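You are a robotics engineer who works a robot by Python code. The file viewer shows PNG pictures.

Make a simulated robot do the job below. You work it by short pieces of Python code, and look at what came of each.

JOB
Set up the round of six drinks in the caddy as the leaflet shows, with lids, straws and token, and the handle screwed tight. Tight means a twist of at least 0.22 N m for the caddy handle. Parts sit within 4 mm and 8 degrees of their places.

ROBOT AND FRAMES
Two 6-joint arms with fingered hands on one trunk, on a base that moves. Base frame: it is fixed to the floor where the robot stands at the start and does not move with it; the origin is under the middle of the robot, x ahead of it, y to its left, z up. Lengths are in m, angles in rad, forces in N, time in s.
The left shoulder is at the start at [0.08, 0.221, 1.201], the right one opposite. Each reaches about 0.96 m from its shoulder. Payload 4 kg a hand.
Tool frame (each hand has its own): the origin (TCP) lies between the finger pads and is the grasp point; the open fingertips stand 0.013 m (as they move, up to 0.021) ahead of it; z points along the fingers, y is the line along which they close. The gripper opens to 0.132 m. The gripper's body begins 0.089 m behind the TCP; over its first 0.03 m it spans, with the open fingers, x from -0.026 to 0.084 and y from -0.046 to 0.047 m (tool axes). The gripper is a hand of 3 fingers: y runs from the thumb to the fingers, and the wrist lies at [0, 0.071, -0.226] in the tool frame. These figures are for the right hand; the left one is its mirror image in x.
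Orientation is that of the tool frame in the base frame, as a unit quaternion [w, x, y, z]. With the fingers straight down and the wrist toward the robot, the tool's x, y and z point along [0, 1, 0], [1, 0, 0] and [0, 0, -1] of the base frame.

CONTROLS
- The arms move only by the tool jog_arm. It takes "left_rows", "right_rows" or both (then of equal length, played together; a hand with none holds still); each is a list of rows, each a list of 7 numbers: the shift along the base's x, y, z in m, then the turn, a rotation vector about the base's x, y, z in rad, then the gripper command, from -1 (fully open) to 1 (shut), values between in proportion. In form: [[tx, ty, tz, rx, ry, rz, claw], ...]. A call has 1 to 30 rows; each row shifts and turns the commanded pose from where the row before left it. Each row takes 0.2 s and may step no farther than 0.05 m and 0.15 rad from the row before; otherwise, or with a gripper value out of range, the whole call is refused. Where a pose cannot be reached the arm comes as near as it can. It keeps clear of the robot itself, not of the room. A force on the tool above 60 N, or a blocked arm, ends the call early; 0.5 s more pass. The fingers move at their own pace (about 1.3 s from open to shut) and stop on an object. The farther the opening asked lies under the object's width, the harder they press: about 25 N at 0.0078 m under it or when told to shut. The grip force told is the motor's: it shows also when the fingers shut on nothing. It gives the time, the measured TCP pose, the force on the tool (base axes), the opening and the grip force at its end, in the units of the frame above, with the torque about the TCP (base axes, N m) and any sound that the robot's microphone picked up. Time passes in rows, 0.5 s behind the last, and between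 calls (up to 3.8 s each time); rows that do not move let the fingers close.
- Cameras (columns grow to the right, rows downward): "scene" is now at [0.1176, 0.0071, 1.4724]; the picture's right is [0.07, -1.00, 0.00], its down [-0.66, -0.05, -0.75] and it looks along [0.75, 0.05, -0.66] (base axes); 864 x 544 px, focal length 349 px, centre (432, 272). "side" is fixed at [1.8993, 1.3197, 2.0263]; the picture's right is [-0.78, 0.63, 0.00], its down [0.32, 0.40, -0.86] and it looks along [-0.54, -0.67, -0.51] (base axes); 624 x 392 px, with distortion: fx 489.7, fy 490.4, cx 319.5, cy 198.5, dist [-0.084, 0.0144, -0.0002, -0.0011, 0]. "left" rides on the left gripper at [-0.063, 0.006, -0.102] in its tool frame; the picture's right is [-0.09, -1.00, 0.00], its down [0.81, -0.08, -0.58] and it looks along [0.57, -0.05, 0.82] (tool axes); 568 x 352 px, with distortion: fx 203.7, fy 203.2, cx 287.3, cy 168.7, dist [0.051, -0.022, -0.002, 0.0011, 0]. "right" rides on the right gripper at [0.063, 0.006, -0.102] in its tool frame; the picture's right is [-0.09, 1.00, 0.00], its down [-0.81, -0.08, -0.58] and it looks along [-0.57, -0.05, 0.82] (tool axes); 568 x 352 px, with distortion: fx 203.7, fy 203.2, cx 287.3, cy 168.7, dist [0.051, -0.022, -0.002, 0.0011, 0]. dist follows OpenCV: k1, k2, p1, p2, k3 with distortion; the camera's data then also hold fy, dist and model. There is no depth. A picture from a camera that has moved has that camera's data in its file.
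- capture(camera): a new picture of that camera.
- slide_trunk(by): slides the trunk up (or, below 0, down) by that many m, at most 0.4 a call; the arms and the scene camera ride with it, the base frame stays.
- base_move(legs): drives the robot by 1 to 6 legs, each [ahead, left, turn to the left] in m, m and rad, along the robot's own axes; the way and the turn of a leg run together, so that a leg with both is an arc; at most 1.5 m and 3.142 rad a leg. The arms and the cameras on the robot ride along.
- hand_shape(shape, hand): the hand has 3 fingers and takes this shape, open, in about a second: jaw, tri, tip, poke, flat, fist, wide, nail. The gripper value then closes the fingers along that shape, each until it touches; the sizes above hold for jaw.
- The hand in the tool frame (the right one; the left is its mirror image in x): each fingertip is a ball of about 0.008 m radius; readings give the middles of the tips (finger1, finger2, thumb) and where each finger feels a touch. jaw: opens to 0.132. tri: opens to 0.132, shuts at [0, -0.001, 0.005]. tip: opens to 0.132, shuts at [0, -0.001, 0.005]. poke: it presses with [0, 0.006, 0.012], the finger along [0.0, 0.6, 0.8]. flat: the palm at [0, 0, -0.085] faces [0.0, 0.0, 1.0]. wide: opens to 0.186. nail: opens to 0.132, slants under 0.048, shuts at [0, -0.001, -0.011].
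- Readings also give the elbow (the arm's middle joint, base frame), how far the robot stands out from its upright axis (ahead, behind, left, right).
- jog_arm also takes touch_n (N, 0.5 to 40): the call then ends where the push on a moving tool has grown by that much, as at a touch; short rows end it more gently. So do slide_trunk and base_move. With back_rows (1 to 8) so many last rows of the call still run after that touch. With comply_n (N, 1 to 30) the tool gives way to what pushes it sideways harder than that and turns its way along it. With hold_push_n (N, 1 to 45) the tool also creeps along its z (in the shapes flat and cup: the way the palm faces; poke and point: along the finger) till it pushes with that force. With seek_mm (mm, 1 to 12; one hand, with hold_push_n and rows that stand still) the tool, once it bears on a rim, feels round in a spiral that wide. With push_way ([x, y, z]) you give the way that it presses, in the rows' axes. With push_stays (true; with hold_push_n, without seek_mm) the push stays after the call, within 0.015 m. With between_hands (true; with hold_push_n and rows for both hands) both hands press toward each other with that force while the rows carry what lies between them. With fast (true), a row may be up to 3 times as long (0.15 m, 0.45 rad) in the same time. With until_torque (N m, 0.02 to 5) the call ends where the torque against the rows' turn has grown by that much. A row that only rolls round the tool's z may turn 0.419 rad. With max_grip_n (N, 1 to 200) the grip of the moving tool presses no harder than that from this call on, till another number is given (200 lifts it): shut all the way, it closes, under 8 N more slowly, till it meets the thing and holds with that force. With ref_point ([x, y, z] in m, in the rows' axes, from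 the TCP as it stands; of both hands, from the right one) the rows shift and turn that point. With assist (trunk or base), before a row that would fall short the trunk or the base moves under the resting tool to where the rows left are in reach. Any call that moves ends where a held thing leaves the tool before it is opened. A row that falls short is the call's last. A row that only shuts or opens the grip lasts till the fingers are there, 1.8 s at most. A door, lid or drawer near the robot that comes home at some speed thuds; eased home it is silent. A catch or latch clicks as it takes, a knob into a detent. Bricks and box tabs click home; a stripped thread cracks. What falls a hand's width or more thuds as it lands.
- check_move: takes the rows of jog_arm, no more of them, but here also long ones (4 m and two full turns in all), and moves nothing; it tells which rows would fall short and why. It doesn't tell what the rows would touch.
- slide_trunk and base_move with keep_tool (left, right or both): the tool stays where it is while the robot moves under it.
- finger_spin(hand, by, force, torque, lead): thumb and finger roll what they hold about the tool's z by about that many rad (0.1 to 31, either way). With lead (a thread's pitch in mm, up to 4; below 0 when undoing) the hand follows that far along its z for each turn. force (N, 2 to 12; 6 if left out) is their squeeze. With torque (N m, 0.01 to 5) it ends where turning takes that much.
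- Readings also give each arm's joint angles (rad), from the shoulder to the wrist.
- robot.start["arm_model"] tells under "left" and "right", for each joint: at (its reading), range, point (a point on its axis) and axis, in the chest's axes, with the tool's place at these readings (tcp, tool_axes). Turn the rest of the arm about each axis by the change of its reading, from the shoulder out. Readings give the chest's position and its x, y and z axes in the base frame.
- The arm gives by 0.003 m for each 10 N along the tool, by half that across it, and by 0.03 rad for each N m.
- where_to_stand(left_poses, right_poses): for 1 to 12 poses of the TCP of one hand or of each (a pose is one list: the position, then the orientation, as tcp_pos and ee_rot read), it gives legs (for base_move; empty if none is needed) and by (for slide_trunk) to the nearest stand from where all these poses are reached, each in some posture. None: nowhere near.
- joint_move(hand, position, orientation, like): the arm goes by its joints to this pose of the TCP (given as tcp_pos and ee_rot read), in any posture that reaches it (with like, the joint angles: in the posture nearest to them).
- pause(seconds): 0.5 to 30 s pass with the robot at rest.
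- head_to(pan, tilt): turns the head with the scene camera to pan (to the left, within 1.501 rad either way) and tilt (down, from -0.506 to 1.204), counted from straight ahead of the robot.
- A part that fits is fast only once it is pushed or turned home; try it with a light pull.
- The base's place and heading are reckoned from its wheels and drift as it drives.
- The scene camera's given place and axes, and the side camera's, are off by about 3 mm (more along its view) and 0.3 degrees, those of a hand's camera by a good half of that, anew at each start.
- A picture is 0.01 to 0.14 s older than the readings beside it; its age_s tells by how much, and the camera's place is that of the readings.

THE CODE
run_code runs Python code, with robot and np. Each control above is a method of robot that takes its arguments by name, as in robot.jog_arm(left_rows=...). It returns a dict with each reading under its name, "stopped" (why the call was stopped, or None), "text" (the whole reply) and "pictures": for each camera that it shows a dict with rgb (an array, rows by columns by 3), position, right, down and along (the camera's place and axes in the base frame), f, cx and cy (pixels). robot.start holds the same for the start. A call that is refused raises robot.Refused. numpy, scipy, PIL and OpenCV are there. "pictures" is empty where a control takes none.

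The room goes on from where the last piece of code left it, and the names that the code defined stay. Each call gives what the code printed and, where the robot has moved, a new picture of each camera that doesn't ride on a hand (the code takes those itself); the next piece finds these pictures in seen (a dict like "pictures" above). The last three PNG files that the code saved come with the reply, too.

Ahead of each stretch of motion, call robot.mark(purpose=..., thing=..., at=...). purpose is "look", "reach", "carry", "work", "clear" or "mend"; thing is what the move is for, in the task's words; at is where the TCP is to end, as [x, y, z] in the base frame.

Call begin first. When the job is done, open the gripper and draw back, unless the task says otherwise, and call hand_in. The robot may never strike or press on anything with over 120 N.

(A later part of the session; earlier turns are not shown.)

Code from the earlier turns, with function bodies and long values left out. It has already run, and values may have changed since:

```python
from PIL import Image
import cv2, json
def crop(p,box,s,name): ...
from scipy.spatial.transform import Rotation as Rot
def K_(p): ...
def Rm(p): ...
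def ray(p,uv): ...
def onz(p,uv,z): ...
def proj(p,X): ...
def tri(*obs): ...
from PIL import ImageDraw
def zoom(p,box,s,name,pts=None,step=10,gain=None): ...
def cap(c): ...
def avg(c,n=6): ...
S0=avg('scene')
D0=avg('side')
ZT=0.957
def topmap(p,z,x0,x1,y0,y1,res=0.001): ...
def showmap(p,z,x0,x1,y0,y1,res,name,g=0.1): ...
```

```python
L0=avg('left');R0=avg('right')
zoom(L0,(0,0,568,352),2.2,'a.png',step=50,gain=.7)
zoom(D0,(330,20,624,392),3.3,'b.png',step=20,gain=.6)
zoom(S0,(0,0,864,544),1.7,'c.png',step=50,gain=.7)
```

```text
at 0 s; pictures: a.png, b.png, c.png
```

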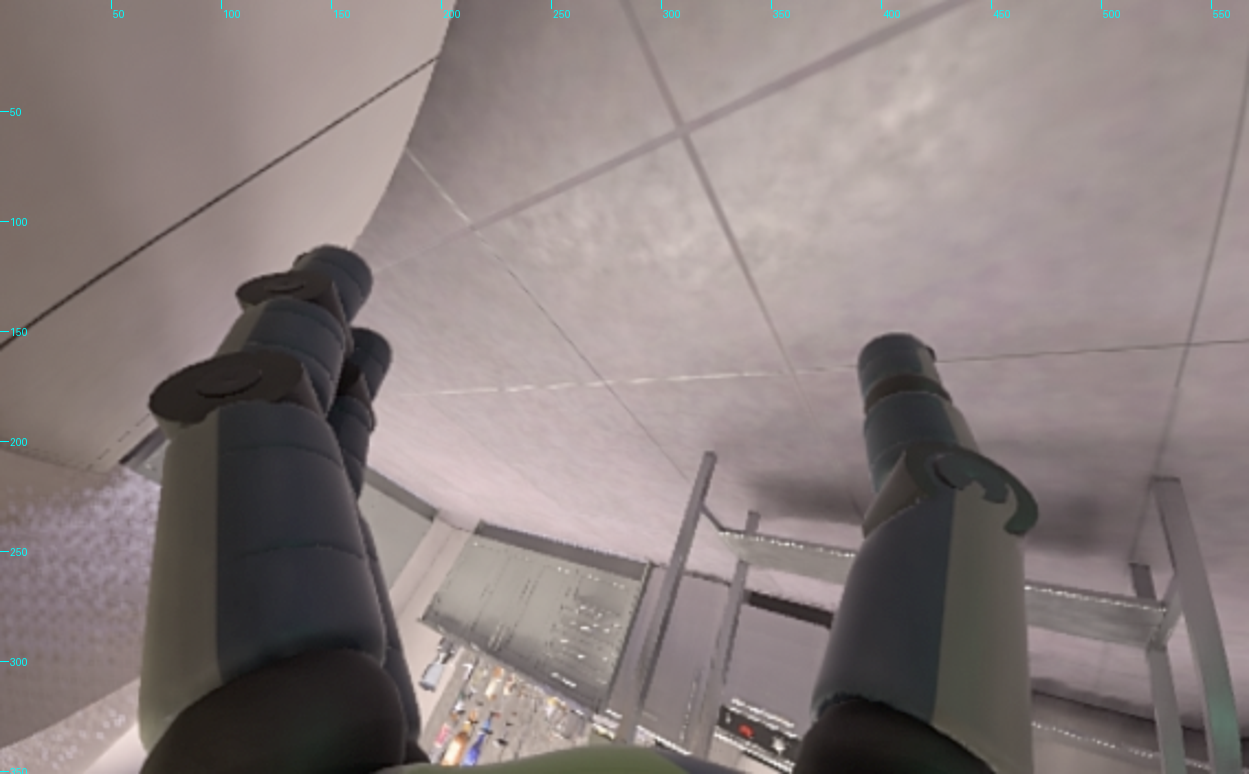

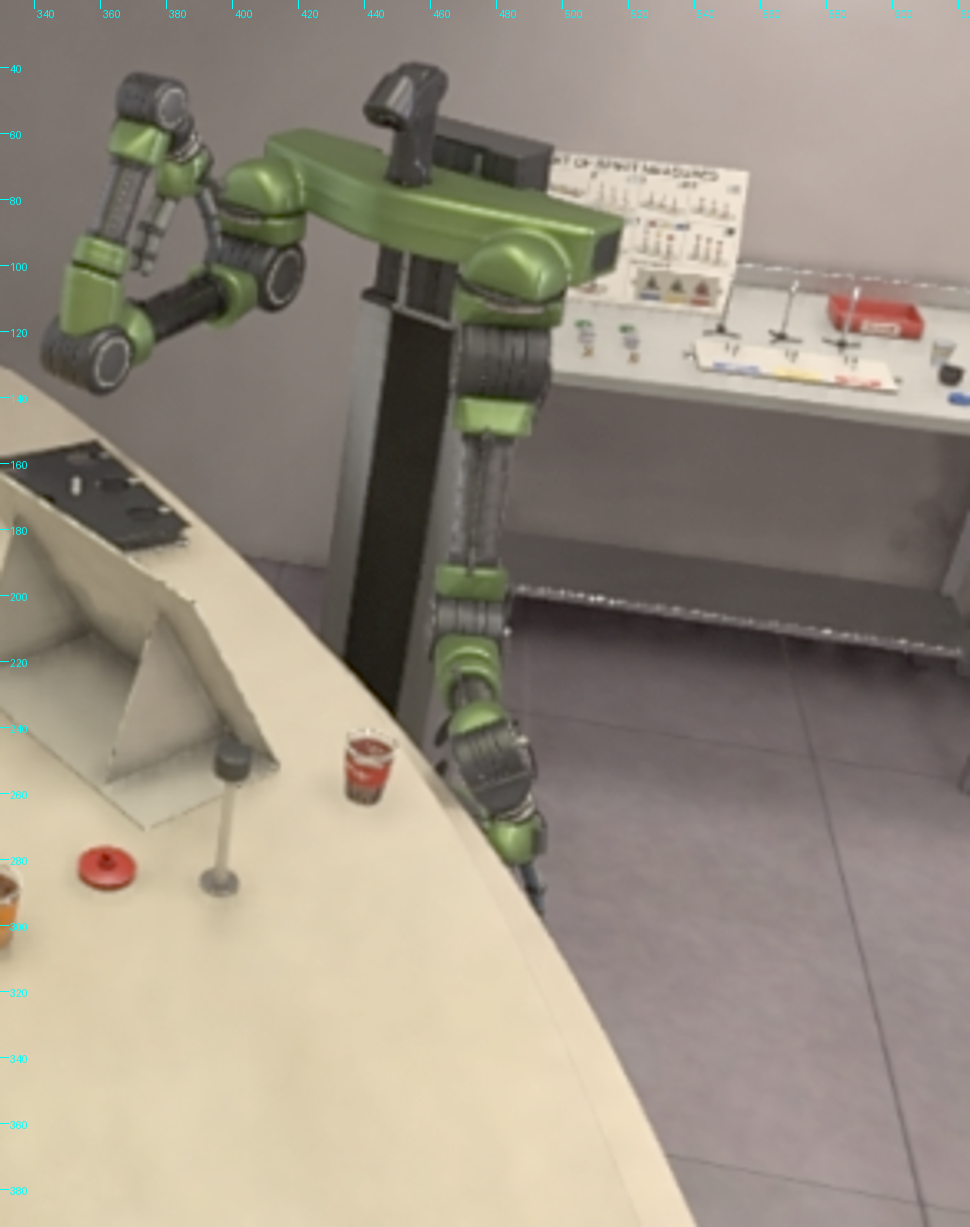

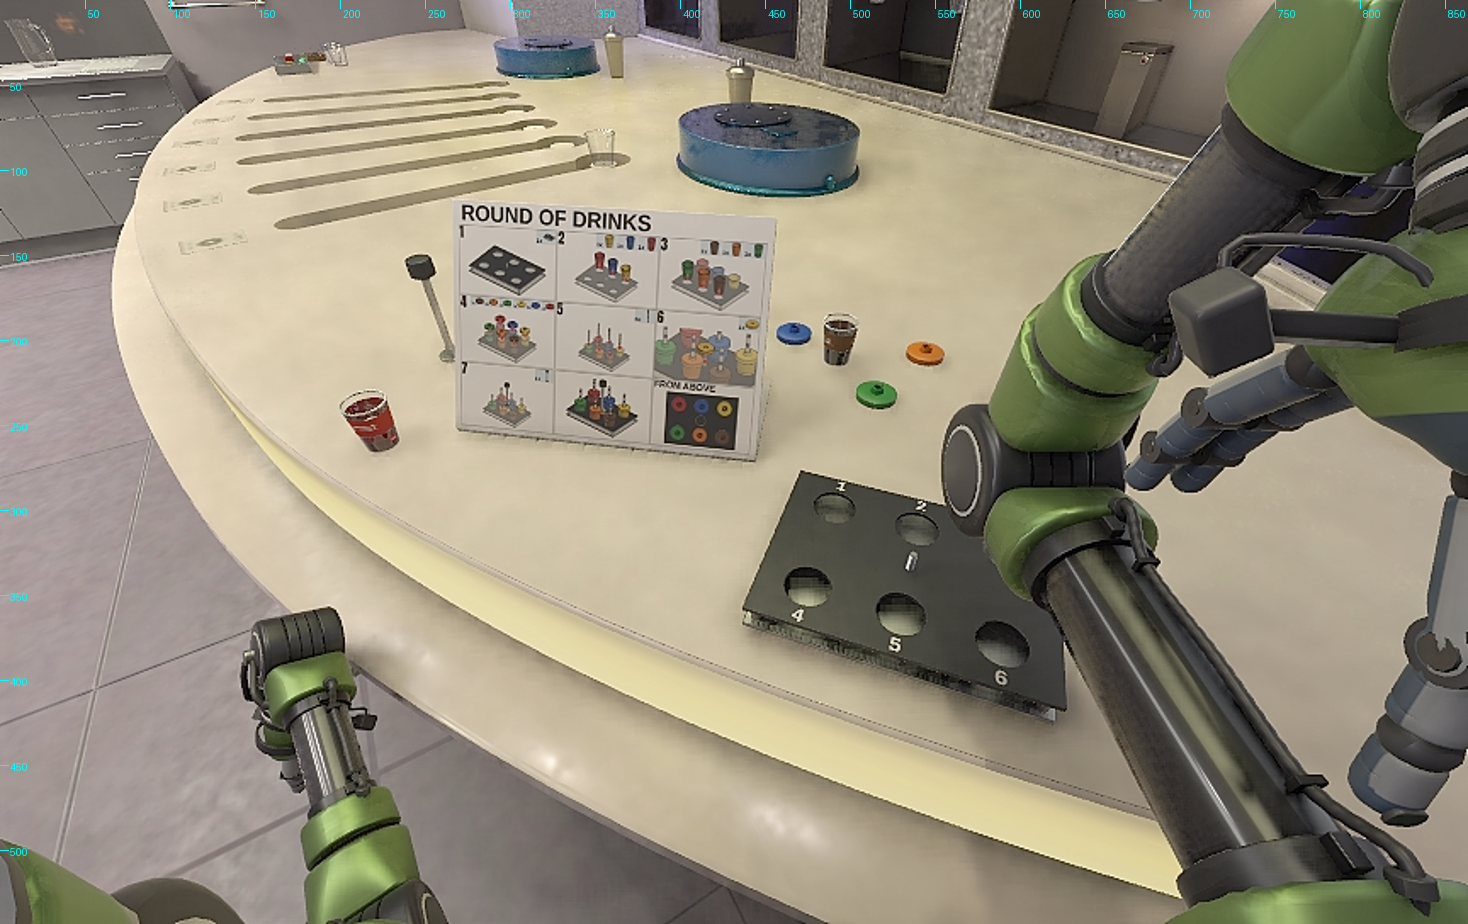

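```python
foot=np.array([onz(L0,uv,0) for uv in [(207,0),(198.5,28),(184,68),(160,110)]]);print(foot)
edge=np.array([onz(S0,np.array(uv)/1.7,ZT) for uv in [(140,250),(183,335),(270,435),(400,530),(600,635),(800,712),(1000,778),(1150,818)]]);print(edge)
for z in (0.75,0.8,0.85):
    led=np.array([onz(S0,np.array(uv)/1.7,z) for uv in [(112,300),(150,435),(230,560),(400,705),(600,822),(820,920)]]);print(z,led[:,:2].round(3).tolist())
    print('  side',np.array([onz(D0,(330+u/3.3,20+v/3.3),z) for u,v in [(450,790),(520,880),(600,1010),(690,1220)]])[:,:2].round(3).tolist())
def circ(P):
    A=np.c_[2*P[:,:2],np.ones(len(P))];s=np.linalg.lstsq(A,(P[:,:2]**2).sum(1),rcond=None)[0];return s[:2],np.sqrt(s[2]+s[:2]@s[:2])
print(circ(edge),circ(edge[2:]))
C,Rr=circ(edge)
print(np.linalg.norm(edge[:,:2]-C,axis=1)-Rr,np.linalg.norm(foot[:,:2]-C,axis=1)-Rr,np.linalg.norm(C)-Rr)
print(robot.start['text'])
def quat(R): q=Rot.from_matrix(R).as_quat(); return [float(q[3]),float(q[0]),float(q[1]),float(q[2])]
def mat(q): return Rot.from_quat([q[1],q[2],q[3],q[0]]).as_matrix()
def toolR(yaw,tilt=0,roll=0):
    # yaw: heading of -y(tool) (thumb side); tilt: lean fingers toward the thumb heading; roll: about tool y
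    h=np.array([np.cos(yaw),np.sin(yaw),0]);z=np.array([0,0,-1.]);y=-h;x=np.cross(y,z)
    R=np.array([x,y,z]).T
    return R@Rot.from_rotvec([tilt,0,0]).as_matrix()@Rot.from_rotvec([0,roll,0]).as_matrix()
print(toolR(0,0.3))
for n,p in [('blue',[1.227,.335,1.02]),('ylid',[1.164,.232,.97]),('green',[1.096,.05,1.02])]:
    print(n,robot.where_to_stand(left_poses=[p+quat(toolR(-.4))])['text'])
```

```text
[[0.9918 0.7719 0.    ]
 [1.0634 0.8675 0.    ]
 [1.2213 1.062  0.    ]
 [1.5786 1.429  0.    ]]
[[ 1.3088  1.401   0.957 ]
 [ 0.9625  1.0223  0.957 ]
 [ 0.7099  0.6921  0.957 ]
 [ 0.5528  0.4267  0.957 ]
 [ 0.4327  0.1619  0.957 ]
 [ 0.3687 -0.034   0.957 ]
 [ 0.3248 -0.1968  0.957 ]
 [ 0.3029 -0.306   0.957 ]]
0.75 [[1.464, 1.76], [0.931, 1.199], [0.649, 0.827], [0.443, 0.451], [0.331, 0.169], [0.261, -0.068]]
  side [[0.383, 0.437], [0.462, 0.599], [0.576, 0.783], [0.751, 0.996]]
0.8 [[1.371, 1.638], [0.875, 1.116], [0.612, 0.77], [0.421, 0.42], [0.316, 0.157], [0.251, -0.062]]
  side [[0.442, 0.471], [0.518, 0.627], [0.628, 0.804], [0.796, 1.008]]
0.85 [[1.278, 1.517], [0.819, 1.034], [0.575, 0.714], [0.398, 0.389], [0.302, 0.146], [0.241, -0.057]]
  side [[0.502, 0.506], [0.574, 0.655], [0.68, 0.825], [0.841, 1.021]]
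(array([ 3.3575, -0.9772]), np.float64(3.1320932170504068)) (array([ 2.8735, -0.7723]), np.float64(2.6124416204742866))
[ 0.0068 -0.0122 -0.0023  0.0043  0.0066  0.002  -0.0006 -0.0047] [-0.1901 -0.1884 -0.1789 -0.1397] 0.3646740154550905
clock: 0.0
left_tcp_pos: [0.4453, 0.5982, 0.6572]
left_ee_rot: [-0.003, 0.685, 0.685, 0.247]
left_force: [-0.7, 0.0, -0.6]
left_torque: [0.02, 0.0, 0.02]
left_width: 0.1321
left_grasp_force: 0.1
left_shape: jaw
left_fingertips: [[-0.0125, 0.0738, 0.0048], [0.012, 0.0743, 0.0047], [0.0004, -0.0747, 0.0037]]
left_joint angles: [0.691, 0.222, 0.0, 1.562, -0.49, -1.834, -0.684]
left_elbow: [0.1722, 0.2974, 0.8447]
right_tcp_pos: [0.2753, -0.1982, 1.2676]
right_ee_rot: [0.0, 0.707, 0.707, 0.0]
right_force: [0.8, 0.4, 0.3]
right_torque: [0.02, 0.02, 0.02]
right_width: 0.1319
right_grasp_force: 0.1
right_shape: jaw
right_fingertips: [[0.0115, 0.0744, 0.0053], [-0.0126, 0.0733, 0.0045], [-0.0007, -0.0757, 0.0037]]
right_joint angles: [-0.084, 1.384, 0.0, 2.199, -0.059, 2.004, 0.04]
right_elbow: [0.4541, -0.1871, 1.1711]
trunk travel left (down, up): [-0.454, 0.386]
robot x, y, heading: [-0.0019, -0.0013, -0.002]
stands out: [0.53, 0.29, 0.617, 0.297]
chest position: [0.0024, 0.0014, 1.2022]
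chest axes: [[1.0, 0.0, -0.0025], [0.0, 1.0, -0.0008], [0.0025, 0.0008, 1.0]]
head pan, tilt: [0.07, 0.723]
[[ 0.     -0.9553  0.2955]
 [-1.      0.      0.    ]
 [ 0.     -0.2955 -0.9553]]
blue legs: [[0.375, 0.45, 0.0], [0.0, 0.0, -1.047]]
by: 0.1
ylid legs: [[0.3, 0.3, 0.0], [0.0, 0.0, -1.047]]
by: 0.0
green legs: [[0.225, 0.075, 0.0], [0.0, 0.0, -1.047]]
by: 0.0
at 0 s; pictures: scene, side
```

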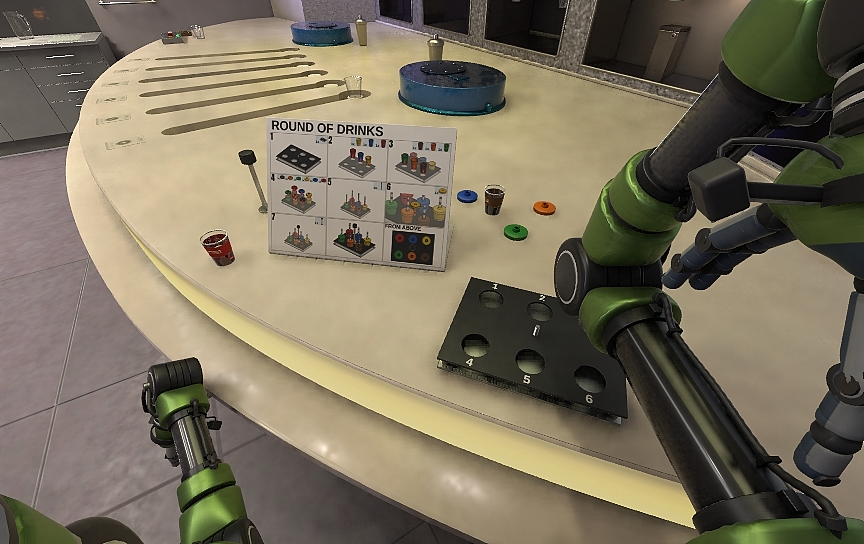

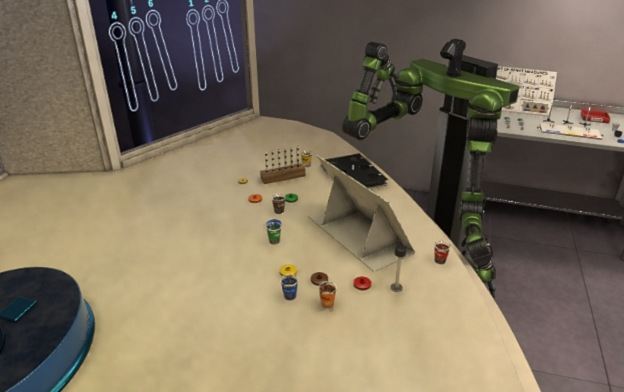

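```python
def ony(p,uv,y):
    o,v=ray(p,uv);return o+v*(y-o[1])/v[1]
zoom(D0,(415,90,495,260),7,'b.png',step=10,gain=.5)
for uv in [(456,122),(449,170),(442,220)]: print(ony(D0,uv,0))
AM=robot.start['arm_model']
JI=[0,1,3,4,5,6]
class Arm:
    def __init__(s,h):
        m=AM[h];s.h=h;s.at=np.array(m['at'])[JI];s.rng=np.array(m['range'])[JI];s.pt=np.array(m['point'])[JI];s.ax=np.array(m['axis'])[JI]
        s.ax/=np.linalg.norm(s.ax,axis=1)[:,None]
        s.tcp=np.array(m['tcp']);R=np.array(m['tool_axes']).T;U,_,V=np.linalg.svd(R);s.R=U@V
        s.Kx=[np.array([[0,-a[2],a[1]],[a[2],0,-a[0]],[-a[1],a[0],0]]) for a in s.ax];s.K2=[k@k for k in s.Kx]
    def fk(s,q):
        R=np.eye(3);t=np.zeros(3);P=[];A=[]
        for i in range(6):
            P.append(R@s.pt[i]+t);A.append(R@s.ax[i]);d=q[i]-s.at[i]
            Ri=np.eye(3)+np.sin(d)*s.Kx[i]+(1-np.cos(d))*s.K2[i]
            t=t+R@(s.pt[i]-Ri@s.pt[i]);R=R@Ri
        return R@s.tcp+t,R@s.R,np.array(P),np.array(A)
    def ik(s,p,R,q0,it=60,lim=True):
        q=np.array(q0,float)
        for k in range(it):
            pp,RR,P,A=s.fk(q)
            e=np.r_[p-pp,0.3*Rot.from_matrix(R@RR.T).as_rotvec()]
            if np.linalg.norm(e)<2e-5:break
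            J=np.r_[np.cross(A,pp-P).T,0.3*A.T]
            dq=J.T@np.linalg.solve(J@J.T+1e-4*np.eye(6),e)
            q=q+dq*min(1,0.3/np.abs(dq).max())
            if lim:q=np.clip(q,s.rng[:,0],s.rng[:,1])
        return q,np.linalg.norm(e)
    def margin(s,q): return np.minimum(q-s.rng[:,0],s.rng[:,1]-q)
ARM={h:Arm(h) for h in('left','right')}
for h in ARM:
    for q in ([0,0,0,0,0,0],[0,1.0,1.0,0,0,0]):
        p,R,P,A=ARM[h].fk(np.array(q,float));print(h,q,p,'\n',R.T,'\n',P,'\n',A)
```

```text
[-0.0283  0.      1.131 ]
[-0.0284  0.      0.8661]
[-0.0335  0.      0.5555]
left [0, 0, 0, 0, 0, 0] [ 0.1701  0.2206 -0.9345] 
 [[ 0.0002  1.      0.0007]
 [ 0.7645 -0.0006  0.6446]
 [ 0.6446  0.0004 -0.7645]] 
 [[ 0.0767  0.2198  0.1041]
 [ 0.0769  0.2199  0.0005]
 [ 0.1158  0.2202 -0.3744]
 [ 0.0781  0.2202 -0.4839]
 [ 0.0787  0.2204 -0.7164]
 [ 0.0789  0.2204 -0.7865]] 
 [[-0.0025 -0.0008  1.    ]
 [-0.     -1.     -0.0008]
 [-0.     -1.     -0.0008]
 [-0.0024 -0.0007  1.    ]
 [-0.0001 -1.     -0.0008]
 [-0.0024 -0.0007  1.    ]]
left [0, 1.0, 1.0, 0, 0, 0] [0.9001 0.2197 0.1132] 
 [[ 0.      1.      0.0009]
 [-0.9043 -0.0004  0.4269]
 [ 0.4269 -0.0009  0.9043]] 
 [[ 0.0767  0.2198  0.1041]
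 [ 0.0769  0.2199  0.0005]
 [ 0.4134  0.22   -0.1693]
 [ 0.5286  0.2199 -0.158 ]
 [ 0.7398  0.2199 -0.0607]
 [ 0.8034  0.2198 -0.0313]] 
 [[-0.0025 -0.0008  1.    ]
 [-0.     -1.     -0.0008]
 [-0.     -1.     -0.0008]
 [-0.9083  0.0004 -0.4183]
 [ 0.     -1.     -0.0009]
 [-0.9083  0.0004 -0.4184]]
right [0, 0, 0, 0, 0, 0] [ 0.1702 -0.221  -0.9349] 
 [[ 0.0001  1.      0.0009]
 [ 0.7644 -0.0006  0.6448]
 [ 0.6448  0.0006 -0.7644]] 
 [[ 0.0767 -0.2219  0.1038]
 [ 0.0769 -0.2218  0.0002]
 [ 0.1158 -0.2215 -0.3747]
 [ 0.0781 -0.2215 -0.4843]
 [ 0.0787 -0.2212 -0.7169]
 [ 0.079  -0.2212 -0.7869]] 
 [[ 0.0025  0.0008 -1.    ]
 [-0.0001 -1.     -0.0008]
 [-0.0001 -1.     -0.0008]
 [ 0.0026  0.0008 -1.    ]
 [-0.0001 -1.     -0.0008]
 [ 0.0025  0.0009 -1.    ]]
right [0, 1.0, 1.0, 0, 0, 0] [ 0.9001 -0.2219  0.1129] 
 [[-0.      1.      0.0008]
 [-0.9044 -0.0004  0.4267]
 [ 0.4267 -0.0007  0.9044]] 
 [[ 0.0767 -0.2219  0.1038]
 [ 0.0769 -0.2218  0.0002]
 [ 0.4134 -0.2217 -0.1697]
 [ 0.5287 -0.2218 -0.1583]
 [ 0.74   -0.2218 -0.061 ]
 [ 0.8035 -0.2218 -0.0316]] 
 [[ 0.0025  0.0008 -1.    ]
 [-0.0001 -1.     -0.0008]
 [-0.0001 -1.     -0.0008]
 [ 0.9082 -0.0004  0.4185]
 [-0.     -1.     -0.0008]
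 [ 0.9082 -0.0003  0.4185]]
at 0 s; pictures: b.png
```

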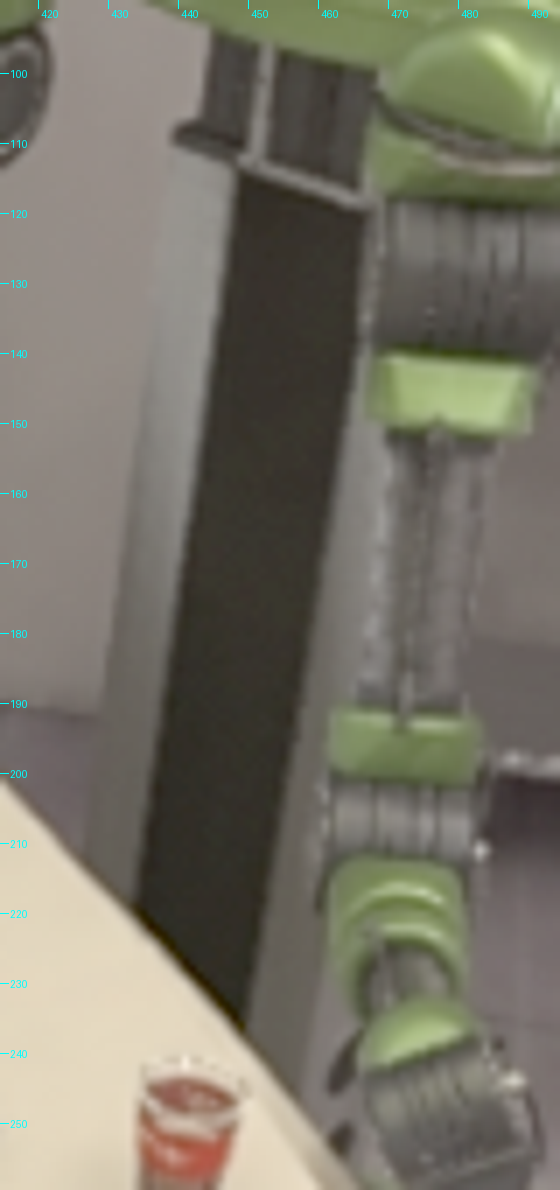

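```python
import time
zoom(R0,(0,0,400,130),3.6,'a.png',step=20,gain=.6)
for z in (0.15,0.25,0.35):
    print(z,[onz(R0,uv,z)[:2].round(3).tolist() for uv in [(174,33),(185,48),(205,56),(256,52),(180,58),(200,65),(256,62)]])
print('ledge',[onz(R0,uv,.79)[:2].round(3).tolist() for uv in [(261,0),(257,70),(255,190),(280,235)]])
print('edge',[onz(R0,uv,.957)[:2].round(3).tolist() for uv in [(328,0),(315,65),(293,170),(290,210),(308,260)]])
for uv in [(0,544),(100,520),(432,543)]: print(onz(S0,uv,0.2))
```

```text
0.15 [[-0.278, -0.13], [-0.249, -0.196], [-0.16, -0.238], [0.108, -0.243], [-0.292, -0.237], [-0.2, -0.277], [0.099, -0.288]]
0.25 [[-0.232, -0.131], [-0.205, -0.191], [-0.124, -0.23], [0.122, -0.234], [-0.245, -0.228], [-0.161, -0.265], [0.114, -0.275]]
0.35 [[-0.186, -0.131], [-0.162, -0.186], [-0.088, -0.221], [0.136, -0.225], [-0.198, -0.22], [-0.121, -0.253], [0.129, -0.263]]
ledge [[0.227, -0.092], [0.194, -0.226], [0.112, -0.63], [0.176, -0.906]]
edge [[0.346, -0.115], [0.325, -0.202], [0.268, -0.431], [0.248, -0.573], [0.29, -0.835]]
[0.265 1.283 0.2  ]
[0.3411 1.0373 0.2   ]
[0.3561 0.0231 0.2   ]
at 0 s; pictures: a.png
```

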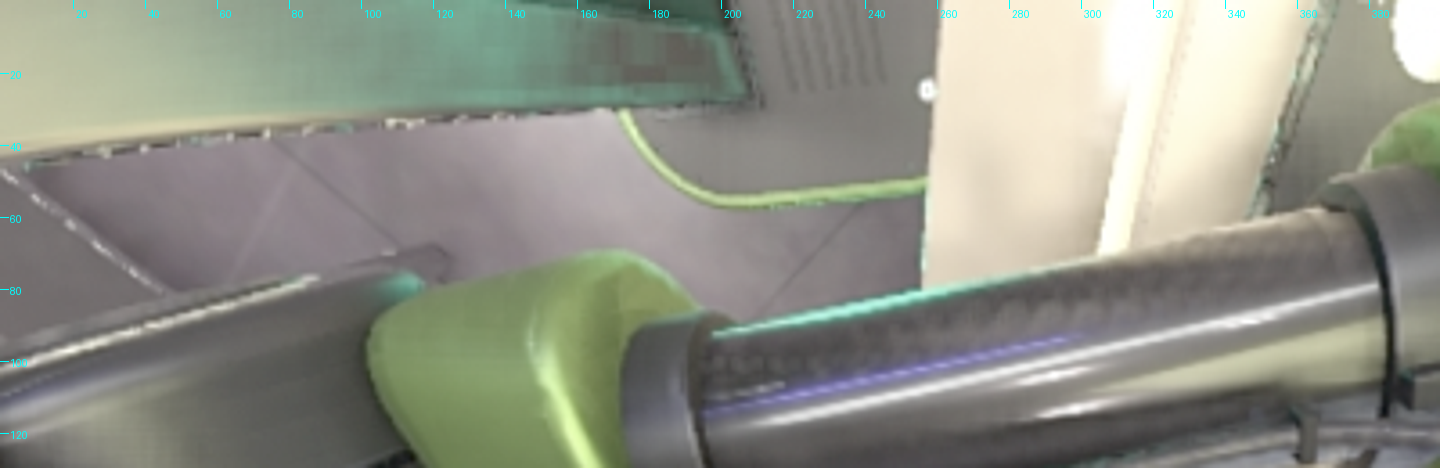

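```python
MAP={'red':(0.707,0.524),'blue':(1.227,0.338),'orange':(1.157,0.442),'green':(1.098,0.060),'brown':(0.966,-0.098),'yellow':(0.620,-0.362),
'rlid':(1.009,0.443),'ylid':(1.164,0.237),'brlid':(1.106,0.337),'blid':(1.032,-0.0225),'glid':(0.861,-0.147),'olid':(0.984,-0.238),'token':(0.946,-0.414),'handle':(0.932,0.526),
'h1':(0.5967,-0.0684),'h2':(0.5704,-0.1572),'h3':(0.5443,-0.246),'h4':(0.4841,-0.0362),'h5':(0.458,-0.1248),'h6':(0.4321,-0.2138),'stud':(0.5143,-0.141),'s1':(0.70,-0.31),'s6':(0.85,-0.35)}
E=np.r_[edge[:,:2],[[0.268,-0.431],[0.248,-0.573]]]
pe=np.polyfit(E[2:,1],E[2:,0],3);
ys=np.linspace(-.6,1.4,400);pe=np.polyfit(E[:,1],E[:,0],4);EC=np.c_[np.polyval(pe,ys),ys]
def edist(xy):
    d=np.linalg.norm(EC-xy,axis=1);i=d.argmin();return d[i]*np.sign(np.polyval(pe,xy[1])-xy[0])
# obstacle point cloud: leaflet
TL,TR,BL,BR=np.array([.888,.4205,1.218]),np.array([.8545,.005,1.218]),np.array([.7406,.4357,.957]),np.array([.705,.022,.957])
LEAF=np.array([(TL*(1-a)+TR*a)*b+(BL*(1-a)+BR*a)*(1-b) for a in np.linspace(0,1,22) for b in np.linspace(0,1,16)])
HAND=np.array([[.932,.526,z] for z in np.linspace(.96,1.13,8)])
def Rz(a): return Rot.from_rotvec([0,0,a]).as_matrix()
def segd(P,a,b):
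    t=np.clip((P-a)@(b-a)/((b-a)@(b-a)),0,1);return np.linalg.norm(P-(a+t[:,None]*(b-a)),axis=1).min()
def caps(h,q,cp,cR):
    p,R,P,A=ARM[h].fk(q);P=P@cR.T+cp;p=cR@p+cp;R=cR@R
    sx=1 if h=='right' else -1
    return [(P[1],P[2],.06),(P[2],P[3],.06),(P[3],P[4],.05),(P[4],P[5],.05),(P[5],p+R@[0,0,-.11],.05),(p+R@[0,0,-.11],p+R@[sx*.065,.006,-.11],.028)]
def clear(h,q,cp,cR,obs): return min(segd(obs,a,b)-r for a,b,r in caps(h,q,cp,cR))
def solve(h,p,R,cp,cR,branch=None):
    A=ARM[h];pl=cR.T@(np.array(p)-cp);Rl=cR.T@R
    w=pl+Rl@[0,.071,-.226]-A.pt[1];a=np.arctan2(w[1],w[0])*(1 if h=='left' else -1)
    out=[]
    for s in ([a,.8,.7,0,-.8,2.2],[a,.8,.7,0,-.8,-2.2],[a,.8,.7,2.2,.8,0],[a,.8,.7,-2.2,.8,0]):
        q,e=A.ik(pl,Rl,s,it=40)
        if e<1e-3 and not any(np.abs(q-o).max()<.05 for o in out): out.append(q)
    return out
def wristinfo(h,p,R,cp,cR):
    return np.linalg.norm(np.array(p)+R@[0,.071,-.226]-(cR@ARM[h].pt[1]+cp))
ZZ={k:(1.015 if k in('red','blue','orange','green','brown','yellow') else 1.1 if k=='handle' else 1.07 if k in('s1','s6') else 1.03 if k[0]=='h' or k=='stud' else .969) for k in MAP}
def report(stand,dz,items):
    cp=np.array([stand[0],stand[1],1.2022+dz]);cR=Rz(stand[2])
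    print('stand',stand,dz,'edge dist',round(edist(np.array(stand[:2])),3))
    for h,k in items:
        p=np.r_[MAP[k],ZZ[k]];sh=cR@ARM[h].pt[1]+cp;az=np.arctan2(*(p-sh)[1::-1]);o=[]
        for d in (-90,-60,-30,30,60,90):
            R=toolR(az+np.radians(d));qs=solve(h,p,R,cp,cR)
            if qs:
                q=max(qs,key=lambda q:ARM[h].margin(q).min())
                o.append('%d:m%.2f c%.2f'%(d,ARM[h].margin(q).min(),clear(h,q,cp,cR,LEAF if k=='handle' else np.r_[LEAF,HAND])))
        print('  ',h[0],k,'az %d'%np.degrees(az),'d %.2f'%np.linalg.norm((p-sh)[:2]),o)
IB=[('right',k) for k in 'yellow brown green blid glid olid token s1 s6 h1 h2 h3 h4 h6'.split()]+[('left',k) for k in 'red handle h1 h3 h4 h6'.split()]
report((0.17,-0.07,0.1),0.2,IB)
report((0.15,-0.14,0.35),0.2,IB)
```

```text
stand (0.17, -0.07, 0.1) 0.2 edge dist 0.181
   r yellow az -12 d 0.36 ['-60:m0.05 c0.33', '-30:m0.20 c0.36', '30:m0.20 c0.36', '60:m0.05 c0.36']
   r brown az 14 d 0.72 ['-60:m0.57 c0.02', '-30:m0.47 c0.05', '30:m0.47 c0.11', '60:m0.57 c0.12']
   r green az 22 d 0.90 []
   r blid az 18 d 0.81 []
   r glid az 12 d 0.61 ['-90:m0.16 c0.03', '-60:m0.42 c0.06', '-30:m0.41 c0.09', '30:m0.41 c0.12', '60:m0.42 c0.13', '90:m0.16 c0.13']
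   r olid az 3 d 0.72 ['-60:m0.44 c0.15', '-30:m0.51 c0.17', '30:m0.51 c0.23', '60:m0.44 c0.25']
   r token az -10 d 0.69 ['-60:m0.62 c0.29', '-30:m0.47 c0.31', '30:m0.47 c0.36', '60:m0.61 c0.37']
   r s1 az -3 d 0.43 ['-30:m0.15 c0.29', '30:m0.15 c0.29']
   r s6 az -6 d 0.59 ['-60:m0.19 c0.25', '-30:m0.31 c0.28', '30:m0.31 c0.31', '60:m0.19 c0.31']
   r h1 az 33 d 0.39 ['-60:m0.03 c0.15', '-30:m0.23 c0.15', '30:m0.23 c0.15', '60:m0.03 c0.13']
   r h2 az 22 d 0.33 ['-30:m0.08 c0.22', '30:m0.08 c0.22']
   r h3 az 7 d 0.28 []
   r h4 az 48 d 0.33 ['-30:m0.09 c0.24', '30:m0.09 c0.21']
   r h6 az 22 d 0.18 []
   l red az 37 d 0.61 ['-90:m0.08 c0.10', '-60:m0.33 c0.10', '-30:m0.37 c0.10', '30:m0.37 c0.10', '60:m0.33 c0.10', '90:m0.08 c0.09']
   l handle az 27 d 0.80 []
   l h1 az -31 d 0.43 ['-60:m0.07 c0.12', '-30:m0.27 c0.12', '30:m0.26 c0.15', '60:m0.07 c0.15']
   l h3 az -51 d 0.51 ['-60:m0.16 c0.26', '-30:m0.31 c0.27', '30:m0.31 c0.27', '60:m0.16 c0.29']
   l h4 az -36 d 0.32 ['-30:m0.07 c0.21', '30:m0.07 c0.24']
   l h6 az -60 d 0.42 ['-60:m0.06 c0.31', '-30:m0.26 c0.33', '30:m0.26 c0.32', '60:m0.06 c0.35']
stand (0.15, -0.14, 0.35) 0.2 edge dist 0.183
   r yellow az -7 d 0.32 ['-60:m0.03 c0.34', '-30:m0.10 c0.36', '30:m0.10 c0.36', '60:m0.02 c0.36']
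   r brown az 18 d 0.70 ['-60:m0.57 c0.03', '-30:m0.44 c0.05', '30:m0.44 c0.11', '60:m0.57 c0.12']
   r green az 25 d 0.89 []
   r blid az 22 d 0.79 []
   r glid az 17 d 0.59 ['-90:m0.12 c0.04', '-60:m0.39 c0.06', '-30:m0.40 c0.09', '30:m0.40 c0.12', '60:m0.39 c0.13', '90:m0.12 c0.13']
   r olid az 6 d 0.69 ['-60:m0.62 c0.15', '-30:m0.47 c0.18', '30:m0.47 c0.24', '60:m0.62 c0.25']
   r token az -8 d 0.65 ['-90:m0.28 c0.30', '-60:m0.51 c0.30', '-30:m0.44 c0.32', '30:m0.44 c0.37', '60:m0.51 c0.38', '90:m0.28 c0.39']
   r s1 az 1 d 0.40 ['-30:m0.12 c0.29', '30:m0.12 c0.29']
   r s6 az -2 d 0.55 ['-60:m0.14 c0.25', '-30:m0.29 c0.28', '30:m0.29 c0.31', '60:m0.14 c0.31']
   r h1 az 40 d 0.39 ['-60:m0.03 c0.15', '-30:m0.23 c0.15', '30:m0.23 c0.15', '60:m0.03 c0.12']
   r h2 az 31 d 0.32 ['-30:m0.06 c0.22', '30:m0.06 c0.22']
   r h3 az 17 d 0.26 []
   r h4 az 56 d 0.34 ['-30:m0.12 c0.24', '30:m0.12 c0.21', '60:m0.00 c0.20']
   r h6 az 38 d 0.17 []
   l red az 37 d 0.71 ['-60:m0.58 c0.10', '-30:m0.45 c0.10', '30:m0.45 c0.10', '60:m0.58 c0.10']
   l handle az 28 d 0.90 []
   l h1 az -19 d 0.48 ['-60:m0.12 c0.12', '-30:m0.30 c0.12', '30:m0.30 c0.15', '60:m0.12 c0.15']
   l h3 az -40 d 0.52 ['-60:m0.17 c0.28', '-30:m0.31 c0.27', '30:m0.32 c0.27', '60:m0.17 c0.30']
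   l h4 az -20 d 0.36 ['-60:m0.01 c0.20', '-30:m0.18 c0.21', '30:m0.18 c0.24', '60:m0.01 c0.24']
   l h6 az -47 d 0.42 ['-60:m0.06 c0.34', '-30:m0.25 c0.32', '30:m0.25 c0.33', '60:m0.06 c0.35']
at 0 s; pictures: none, as the robot has not moved
```

```python
def show(stand,dz,items,ds=(15,25,35,50,70,90),tilt=0):
    cp=np.array([stand[0],stand[1],1.2022+dz]);cR=Rz(stand[2])
    for h,k in items:
        p=np.r_[MAP[k],ZZ[k]];sh=cR@ARM[h].pt[1]+cp;az=np.arctan2(*(p-sh)[1::-1]);print(h,k,'az %d'%np.degrees(az),'d %.2f'%np.linalg.norm((p-sh)[:2]))
        sg=1 if h=='right' else -1
        for d in ds:
            R=toolR(az+sg*np.radians(d),0,tilt*sg);qs=solve(h,p,R,cp,cR)
            print('   ',d,[(q.round(2).tolist(),round(clear(h,q,cp,cR,np.r_[LEAF,HAND]),3)) for q in qs])
show((0,0,0),0.25,[('left','red'),('left','h1'),('right','yellow'),('right','h3'),('right','h6')])
print(toolR(0,0,0.3))
```

```text
left red az 25 d 0.70
    15 [([0.48, 0.77, 1.0, 0.21, -1.1, 2.82], np.float64(0.097))]
    25 [([0.5, 0.79, 0.96, 0.34, -1.14, 2.61], np.float64(0.097)), ([0.5, 0.79, 0.96, -2.81, 1.14, -0.53], np.float64(0.097))]
    35 [([0.51, 0.81, 0.91, 0.45, -1.19, 2.41], np.float64(0.097)), ([0.51, 0.81, 0.91, -2.69, 1.19, -0.73], np.float64(0.097))]
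    50 [([0.53, 0.87, 0.8, 0.58, -1.28, 2.13], np.float64(0.097)), ([0.53, 0.87, 0.8, -2.56, 1.28, -1.01], np.float64(0.097))]
    70 [([0.55, 1.01, 0.54, 0.68, -1.4, 1.75], np.float64(0.097)), ([0.55, 1.01, 0.54, -2.46, 1.4, -1.39], np.float64(0.097))]
    90 []
left h1 az -29 d 0.59
    15 [([-0.47, 0.47, 1.57, 0.19, -1.36, 2.87], np.float64(0.125))]
    25 [([-0.45, 0.48, 1.55, 0.31, -1.4, 2.7], np.float64(0.12)), ([-0.45, 0.48, 1.55, -2.83, 1.4, -0.44], np.float64(0.12))]
    35 [([-0.43, 0.5, 1.52, 0.42, -1.45, 2.53], np.float64(0.117)), ([-0.43, 0.5, 1.52, -2.72, 1.45, -0.61], np.float64(0.117))]
    50 [([-0.41, 0.53, 1.46, 0.56, -1.55, 2.29], np.float64(0.118)), ([-0.41, 0.53, 1.46, -2.58, 1.55, -0.85], np.float64(0.118))]
    70 [([-0.39, 0.6, 1.35, 0.69, -1.72, 1.99], np.float64(0.127)), ([-0.39, 0.6, 1.35, -2.46, 1.72, -1.15], np.float64(0.127))]
    90 [([-0.39, 0.67, 1.23, 0.74, -1.89, 1.7], np.float64(0.144)), ([-0.39, 0.67, 1.23, -2.4, 1.89, -1.44], np.float64(0.144))]
right yellow az -14 d 0.56
    15 [([0.29, 0.37, 1.68, 0.19, -1.38, 2.87], np.float64(0.359))]
    25 [([0.31, 0.38, 1.66, 0.31, -1.41, 2.7], np.float64(0.359)), ([0.31, 0.38, 1.66, -2.83, 1.42, -0.45], np.float64(0.359))]
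    35 [([0.33, 0.4, 1.63, 0.42, -1.47, 2.53], np.float64(0.359)), ([0.33, 0.4, 1.63, -2.72, 1.47, -0.61], np.float64(0.359))]
    50 [([0.36, 0.43, 1.58, 0.56, -1.57, 2.29], np.float64(0.359)), ([0.36, 0.43, 1.58, -2.58, 1.57, -0.85], np.float64(0.359))]
    70 [([0.38, 0.49, 1.48, 0.69, -1.74, 2.0], np.float64(0.359)), ([0.38, 0.49, 1.48, -2.45, 1.74, -1.14], np.float64(0.359))]
    90 [([0.38, 0.56, 1.37, 0.75, -1.92, 1.72], np.float64(0.359)), ([0.38, 0.56, 1.37, -2.4, 1.92, -1.42], np.float64(0.359))]
right h3 az -2 d 0.47
    15 [([0.1, 0.16, 2.02, 0.2, -1.51, 2.89], np.float64(0.3))]
    25 [([0.13, 0.17, 2.01, 0.32, -1.55, 2.73], np.float64(0.3)), ([0.13, 0.17, 2.01, -2.82, 1.55, -0.41], np.float64(0.3))]
    35 [([0.15, 0.19, 1.98, 0.43, -1.61, 2.58], np.float64(0.3)), ([0.15, 0.19, 1.98, -2.71, 1.61, -0.57], np.float64(0.3))]
    50 [([0.18, 0.22, 1.94, 0.58, -1.71, 2.36], np.float64(0.3)), ([0.18, 0.22, 1.94, -2.56, 1.71, -0.78], np.float64(0.3))]
    70 [([0.2, 0.28, 1.86, 0.72, -1.88, 2.09], np.float64(0.3)), ([0.2, 0.28, 1.86, -2.42, 1.88, -1.05], np.float64(0.3))]
    90 []
right h6 az 1 d 0.36
    15 [([0.04, -0.12, 2.35, 0.21, -1.56, 2.89], np.float64(0.353))]
    25 [([0.08, -0.1, 2.33, 0.34, -1.61, 2.72], np.float64(0.353)), ([0.08, -0.1, 2.33, -2.81, 1.61, -0.42], np.float64(0.353))]
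    35 [([0.11, -0.09, 2.31, 0.45, -1.67, 2.57], np.float64(0.353)), ([0.11, -0.09, 2.31, -2.69, 1.67, -0.57], np.float64(0.353))]
    50 [([0.15, -0.05, 2.28, 0.61, -1.79, 2.36], np.float64(0.353)), ([0.15, -0.05, 2.28, -2.54, 1.79, -0.78], np.float64(0.353))]
    70 [([0.18, 0.01, 2.21, 0.76, -1.97, 2.12], np.float64(0.351)), ([0.18, 0.01, 2.21, -2.38, 1.97, -1.02], np.float64(0.351))]
    90 []
[[ 0.     -1.      0.    ]
 [-0.9553  0.     -0.2955]
 [ 0.2955  0.     -0.9553]]
at 0 s; pictures: none, as the robot has not moved
```

```python
st=robot.start
GR={'left':-1.,'right':-1.}
def upd(r):
    global st; st=r; return r
def pose(h): return np.array(st[h+'_tcp_pos'],float),mat(st[h+'_ee_rot'])
def qj(h): return np.array(st[h+'_joint angles'])[JI]
def chest(): 
    R=np.array(st['chest axes'],float).T;U,_,V=np.linalg.svd(R);return np.array(st['chest position'],float),U@V
def brief(r=None,hs=('left','right')):
    r=r or st
    print('t',r['clock'],'stopped:',r['stopped'],'| base',r['robot x, y, heading'],'chest z',r['chest position'][2])
    for h in hs:
        R=mat(r[h+'_ee_rot'])
        print(' ',h,r[h+'_tcp_pos'],'yaw %.1f'%np.degrees(np.arctan2(-R[1,1],-R[0,1])),'z',R[:,2].round(3),'F',r[h+'_force'],'T',r[h+'_torque'],'w',r[h+'_width'],'g',r[h+'_grasp_force'],'q',np.array(r[h+'_joint angles'])[JI])
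    known=set(robot.start.keys())
    for k in r:
        if k not in known: print('  +',k,r[k])
def torows(poses,grips):
    rows=[]
    for (p0,R0),(p1,R1),g in zip(poses[:-1],poses[1:],grips):
        rows.append([*map(float,p1-p0),*map(float,Rot.from_matrix(R1@R0.T).as_rotvec()),float(g)])
    return rows
def rowmax(rows):
    a=np.array(rows);return np.linalg.norm(a[:,:3],axis=1).max().round(3),np.linalg.norm(a[:,3:6],axis=1).max().round(3)
def handpts(p,R,h,w=.074):
    sx=1 if h=='right' else -1
    return [(p+R@[0,w,0.004],p+R@[0,.04,-.09],.018),(p+R@[0,-w,0.004],p+R@[0,-.04,-.09],.014)]
def counter_clear(cs):
    m=9
    for a,b,r in cs:
        for t in np.linspace(0,1,5):
            P=a+(b-a)*t;e=edist(P[:2])
            for off,z0,z1 in((0,0,ZT),(.115,.7,.81)):
                dh=max(e-off,0);dv=max(P[2]-z1,z0-P[2],0);m=min(m,np.hypot(dh,dv)-r)
    return m
def simq(h,qs,cp,cR,obs=None):
    obs=np.r_[LEAF,HAND] if obs is None else obs
    for i,q in enumerate(qs):
        p,R,P,A=ARM[h].fk(q);p=cR@p+cp;R=cR@R;cs=caps(h,q,cp,cR)+handpts(p,R,h)
        print(i,p.round(3),'z',R[:,2].round(2),'wrist',(cR@P[4]+cp).round(2),'elb',(cR@P[2]+cp).round(2),'ctr %.3f obs %.3f'%(counter_clear(cs),min(segd(obs,a,b)-r for a,b,r in cs)))
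cp0,cR0=chest();cp1=cp0+[0,0,.25]
pl,Rl=pose('left');pl1=pl+[-.065,.03,.04]
ql1,e=ARM['left'].ik(cR0.T@(pl1-cp0),cR0.T@Rl,qj('left'));print(ql1,e)
RL=toolR(np.radians(25-40));RR=toolR(np.radians(-14+45))
qlT=solve('left',[.700,.522,1.13],RL,cp1,cR0);qrT=solve('right',[.615,-.362,1.14],RR,cp1,cR0);print(qlT,qrT)
simq('left',[ql1+(qlT[0]-ql1)*t for t in np.linspace(0,1,11)],cp1,cR0)
simq('right',[qj('right')+(qrT[1]-qj('right'))*t for t in np.linspace(0,1,11)],cp1,cR0)
```

```text
[ 0.8394  0.1739  1.7401 -0.5051 -1.882  -0.8802] 2.7228916790292945e-07
[array([ 0.5239,  0.8788,  1.1379,  0.4736, -1.4911,  2.4468]), array([ 0.524 ,  0.8793,  1.1373, -2.6678,  1.4909, -0.6949])] [array([ 0.3584,  0.568 ,  1.7652,  0.5451, -1.8132,  2.5189]), array([ 0.3583,  0.5683,  1.7651, -2.5965,  1.8135, -0.6226])]
0 [0.38  0.628 0.947] z [ 0.33  0.34 -0.88] wrist [0.37 0.55 1.17] elb [0.15 0.3  1.09] ctr 0.155 obs 0.328
1 [0.429 0.657 0.969] z [ 0.4   0.49 -0.78] wrist [0.4  0.55 1.18] elb [0.17 0.31 1.1 ] ctr 0.158 obs 0.323
2 [0.471 0.679 0.994] z [ 0.42  0.61 -0.68] wrist [0.43 0.56 1.19] elb [0.19 0.33 1.11] ctr 0.142 obs 0.289
3 [0.505 0.694 1.017] z [ 0.38  0.7  -0.61] wrist [0.45 0.57 1.21] elb [0.21 0.34 1.12] ctr 0.132 obs 0.264
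4 [0.534 0.701 1.037] z [ 0.3   0.76 -0.58] wrist [0.48 0.57 1.23] elb [0.23 0.35 1.13] ctr 0.133 obs 0.253
5 [0.559 0.698 1.052] z [ 0.21  0.77 -0.6 ] wrist [0.51 0.57 1.24] elb [0.25 0.36 1.15] ctr 0.094 obs 0.248
6 [0.584 0.684 1.064] z [ 0.11  0.73 -0.68] wrist [0.53 0.57 1.26] elb [0.27 0.37 1.16] ctr 0.064 obs 0.233
7 [0.609 0.659 1.074] z [ 0.04  0.63 -0.78] wrist [0.56 0.56 1.28] elb [0.29 0.37 1.18] ctr 0.063 obs 0.199
8 [0.637 0.623 1.086] z [-0.01  0.47 -0.88] wrist [0.59 0.56 1.31] elb [0.31 0.38 1.2 ] ctr 0.088 obs 0.162
9 [0.668 0.577 1.103] z [-0.02  0.25 -0.97] wrist [0.61 0.55 1.33] elb [0.33 0.38 1.22] ctr 0.119 obs 0.122
10 [0.7   0.522 1.13 ] z [ 0.  0. -1.] wrist [0.63 0.54 1.36] elb [0.35 0.38 1.24] ctr 0.151 obs 0.080
0 [ 0.272 -0.198  1.52 ] z [ 0. -0. -1.] wrist [ 0.34 -0.2   1.75] elb [ 0.45 -0.19  1.42] ctr 0.403 obs 0.429
1 [ 0.285 -0.16   1.516] z [-0.12  0.15 -0.98] wrist [ 0.38 -0.21  1.73] elb [ 0.45 -0.21  1.39] ctr 0.373 obs 0.425
2 [ 0.316 -0.125  1.512] z [-0.18  0.3  -0.94] wrist [ 0.42 -0.22  1.7 ] elb [ 0.44 -0.22  1.36] ctr 0.342 obs 0.425
3 [ 0.363 -0.1    1.504] z [-0.17  0.43 -0.89] wrist [ 0.45 -0.24  1.67] elb [ 0.44 -0.24  1.33] ctr 0.313 obs 0.428
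4 [ 0.422 -0.089  1.485] z [-0.11  0.52 -0.85] wrist [ 0.48 -0.26  1.64] elb [ 0.42 -0.25  1.3 ] ctr 0.284 obs 0.433
5 [ 0.487 -0.097  1.454] z [-0.02  0.56 -0.83] wrist [ 0.51 -0.28  1.6 ] elb [ 0.41 -0.27  1.27] ctr 0.257 obs 0.414
6 [ 0.548 -0.123  1.409] z [ 0.07  0.53 -0.84] wrist [ 0.53 -0.3   1.56] elb [ 0.39 -0.28  1.25] ctr 0.230 obs 0.370
7 [ 0.597 -0.167  1.351] z [ 0.14  0.45 -0.88] wrist [ 0.54 -0.33  1.52] elb [ 0.37 -0.29  1.22] ctr 0.205 obs 0.292
8 [ 0.628 -0.225  1.283] z [ 0.16  0.32 -0.93] wrist [ 0.55 -0.35  1.47] elb [ 0.35 -0.29  1.2 ] ctr 0.182 obs 0.254
9 [ 0.634 -0.292  1.211] z [ 0.11  0.17 -0.98] wrist [ 0.56 -0.38  1.42] elb [ 0.32 -0.3   1.18] ctr 0.160 obs 0.277
10 [ 0.615 -0.362  1.14 ] z [-0.  0. -1.] wrist [ 0.55 -0.4   1.37] elb [ 0.3  -0.3   1.16] ctr 0.140 obs 0.341
at 0 s; pictures: none, as the robot has not moved
```

```python
def gw(w): return float(np.clip(1-2*w/0.132,-1,1))
def ease(n,a=0.25):
    # trapezoid speed profile, n steps -> n+1 fractions
    t=(np.arange(n)+.5)/n;v=np.minimum(1,np.minimum(t,1-t)/a+.08);return np.r_[0,np.cumsum(v)/v.sum()]
def line(h,p1,R1=None,n=None,g=None,v=0.04,p0=None,R0=None):
    a,Ra=pose(h)
    if p0 is not None:a=np.array(p0,float)
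    if R0 is not None:Ra=R0
    p1=np.array(p1,float);R1=Ra if R1 is None else R1;rv=Rot.from_matrix(R1@Ra.T).as_rotvec()
    if n is None:n=int(max(2,np.ceil(max(np.linalg.norm(p1-a)/v,np.linalg.norm(rv)/.13)*1.3)))
    ps=[(a+(p1-a)*t,Rot.from_rotvec(rv*t).as_matrix()@Ra) for t in ease(n)]
    return torows(ps,[GR[h] if g is None else g]*n)
def jog(left=None,right=None,quiet=False,**kw):
    a={}
    if left is not None and right is not None:
        n=max(len(left),len(right))
        left=left+[[0,0,0,0,0,0,left[-1][6]]]*(n-len(left));right=right+[[0,0,0,0,0,0,right[-1][6]]]*(n-len(right))
    if left is not None:a['left_rows']=left
    if right is not None:a['right_rows']=right
    r=upd(robot.jog_arm(**a,**kw))
    if left is not None:GR['left']=left[-1][6]
    if right is not None:GR['right']=right[-1][6]
    if not quiet: brief(r,[h for h,x in(('left',left),('right',right)) if x is not None])
    return r
def jointrows(h,qT,n,g,shape=None):
    cp,cR=chest();q0=qj(h);T=np.linspace(0,1,200);Q=[q0+(qT-q0)*(t if shape is None else shape(t)) for t in T]
    F=[ARM[h].fk(q)[:2] for q in Q];F=[(cR@p+cp,cR@R) for p,R in F]
    s=np.r_[0,np.cumsum([max(np.linalg.norm(b[0]-a[0])/.05,Rot.from_matrix(b[1]@a[1].T).magnitude()/.15) for a,b in zip(F[:-1],F[1:])])]
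    ts=np.interp(ease(n,.12)*s[-1],s,T);ps=[]
    for t in ts:
        p,R=ARM[h].fk(q0+(qT-q0)*(t if shape is None else shape(t)))[:2];ps.append((cR@p+cp,cR@R))
    ps[0]=pose(h)
    return torows(ps,[g]*n)
robot.mark(purpose='reach',thing='red cup and yellow cup',at=[.700,.522,1.13])
jog(left=line('left',pl1,n=3))
upd(robot.slide_trunk(by=0.25));brief()
cp,cR=chest()
qlT=solve('left',[.700,.522,1.13],RL,cp,cR)[0];qrT=solve('right',[.615,-.362,1.14],RR,cp,cR)[1]
lr=jointrows('left',qlT,29,gw(.095),shape=lambda t:np.array([t,1-(1-t)**1.6,t,t,t,t]));rr=jointrows('right',qrT,29,gw(.095))
print(rowmax(lr),rowmax(rr));print(robot.check_move(left_rows=lr,right_rows=rr)['text'])
```

```text
t 1.2 stopped: None | base [-0.0019, -0.0013, -0.002] chest z 1.2022
  left [0.3806, 0.6276, 0.6938] yaw 176.3 z [ 0.332  0.34  -0.88 ] F [1.1, 0.2, -0.7] T [-0.03, -0.01, -0.02] w 0.1321 g 0.1 q [ 0.841  0.169  1.745 -0.504 -1.881 -0.883]
  + left joints allow a turn about the tool's z of [2.094, -0.175]
t 4.8 stopped: None | base [-0.0019, -0.0013, -0.002] chest z 1.4486
  left [0.3801, 0.6281, 0.9441] yaw 176.4 z [ 0.331  0.345 -0.878] F [-0.5, 0.2, 0.4] T [-0.02, 0.0, 0.01] w 0.1321 g 0.1 q [ 0.841  0.168  1.747 -0.506 -1.883 -0.883]
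  right [0.2763, -0.1973, 1.5183] yaw 180.0 z [-0.001 -0.001 -1.   ] F [0.4, 0.7, 0.7] T [0.0, -0.03, -0.03] w 0.1319 g 0.1 q [-0.086  1.386  2.196 -0.059  2.004  0.04 ]
(np.float64(0.032), np.float64(0.125)) (np.float64(0.037), np.float64(0.112))
every row is in reach
left fingertips at the last pose, as now bent (base frame): [[0.632, 0.551, 1.127], [0.626, 0.528, 1.127], [0.773, 0.501, 1.127]]
right fingertips at the last pose, as now bent (base frame): [[0.556, -0.412, 1.135], [0.543, -0.391, 1.135], [0.677, -0.325, 1.136]]
at 5 s; pictures: scene, side
```

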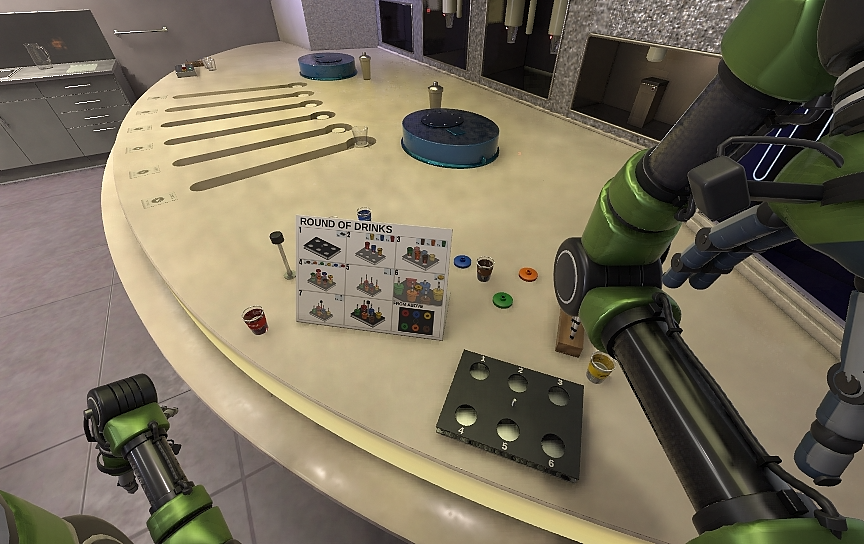

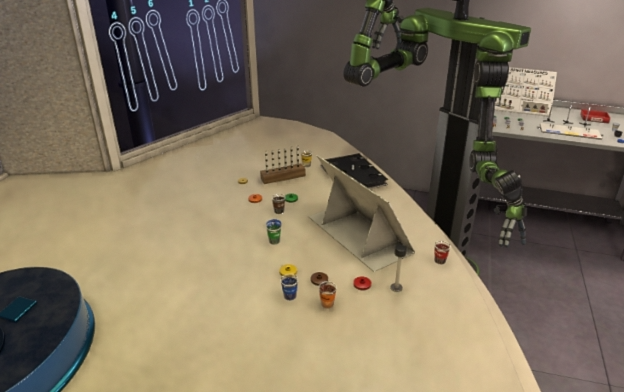

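```python
S1=avg('scene');print({a:b for a,b in S1.items() if a!='rgb'})
zoom(S1,(425,300,625,490),6,'a.png',gain=.7)
zoom(S1,(230,220,310,345),8,'b.png',gain=.8)
zoom(S1,(345,195,555,315),6,'c.png',gain=.8)
```

```text
{'position': array([0.1181, 0.0075, 1.7213]), 'right': array([ 0.0702, -0.9975,  0.0007]), 'down': array([-0.6611, -0.0471, -0.7488]), 'along': array([ 0.747 ,  0.0521, -0.6628]), 'f': 348.8, 'cx': 432.0, 'cy': 272.0, 'age_s': 0.032}
at 5 s; pictures: a.png, b.png, c.png
```

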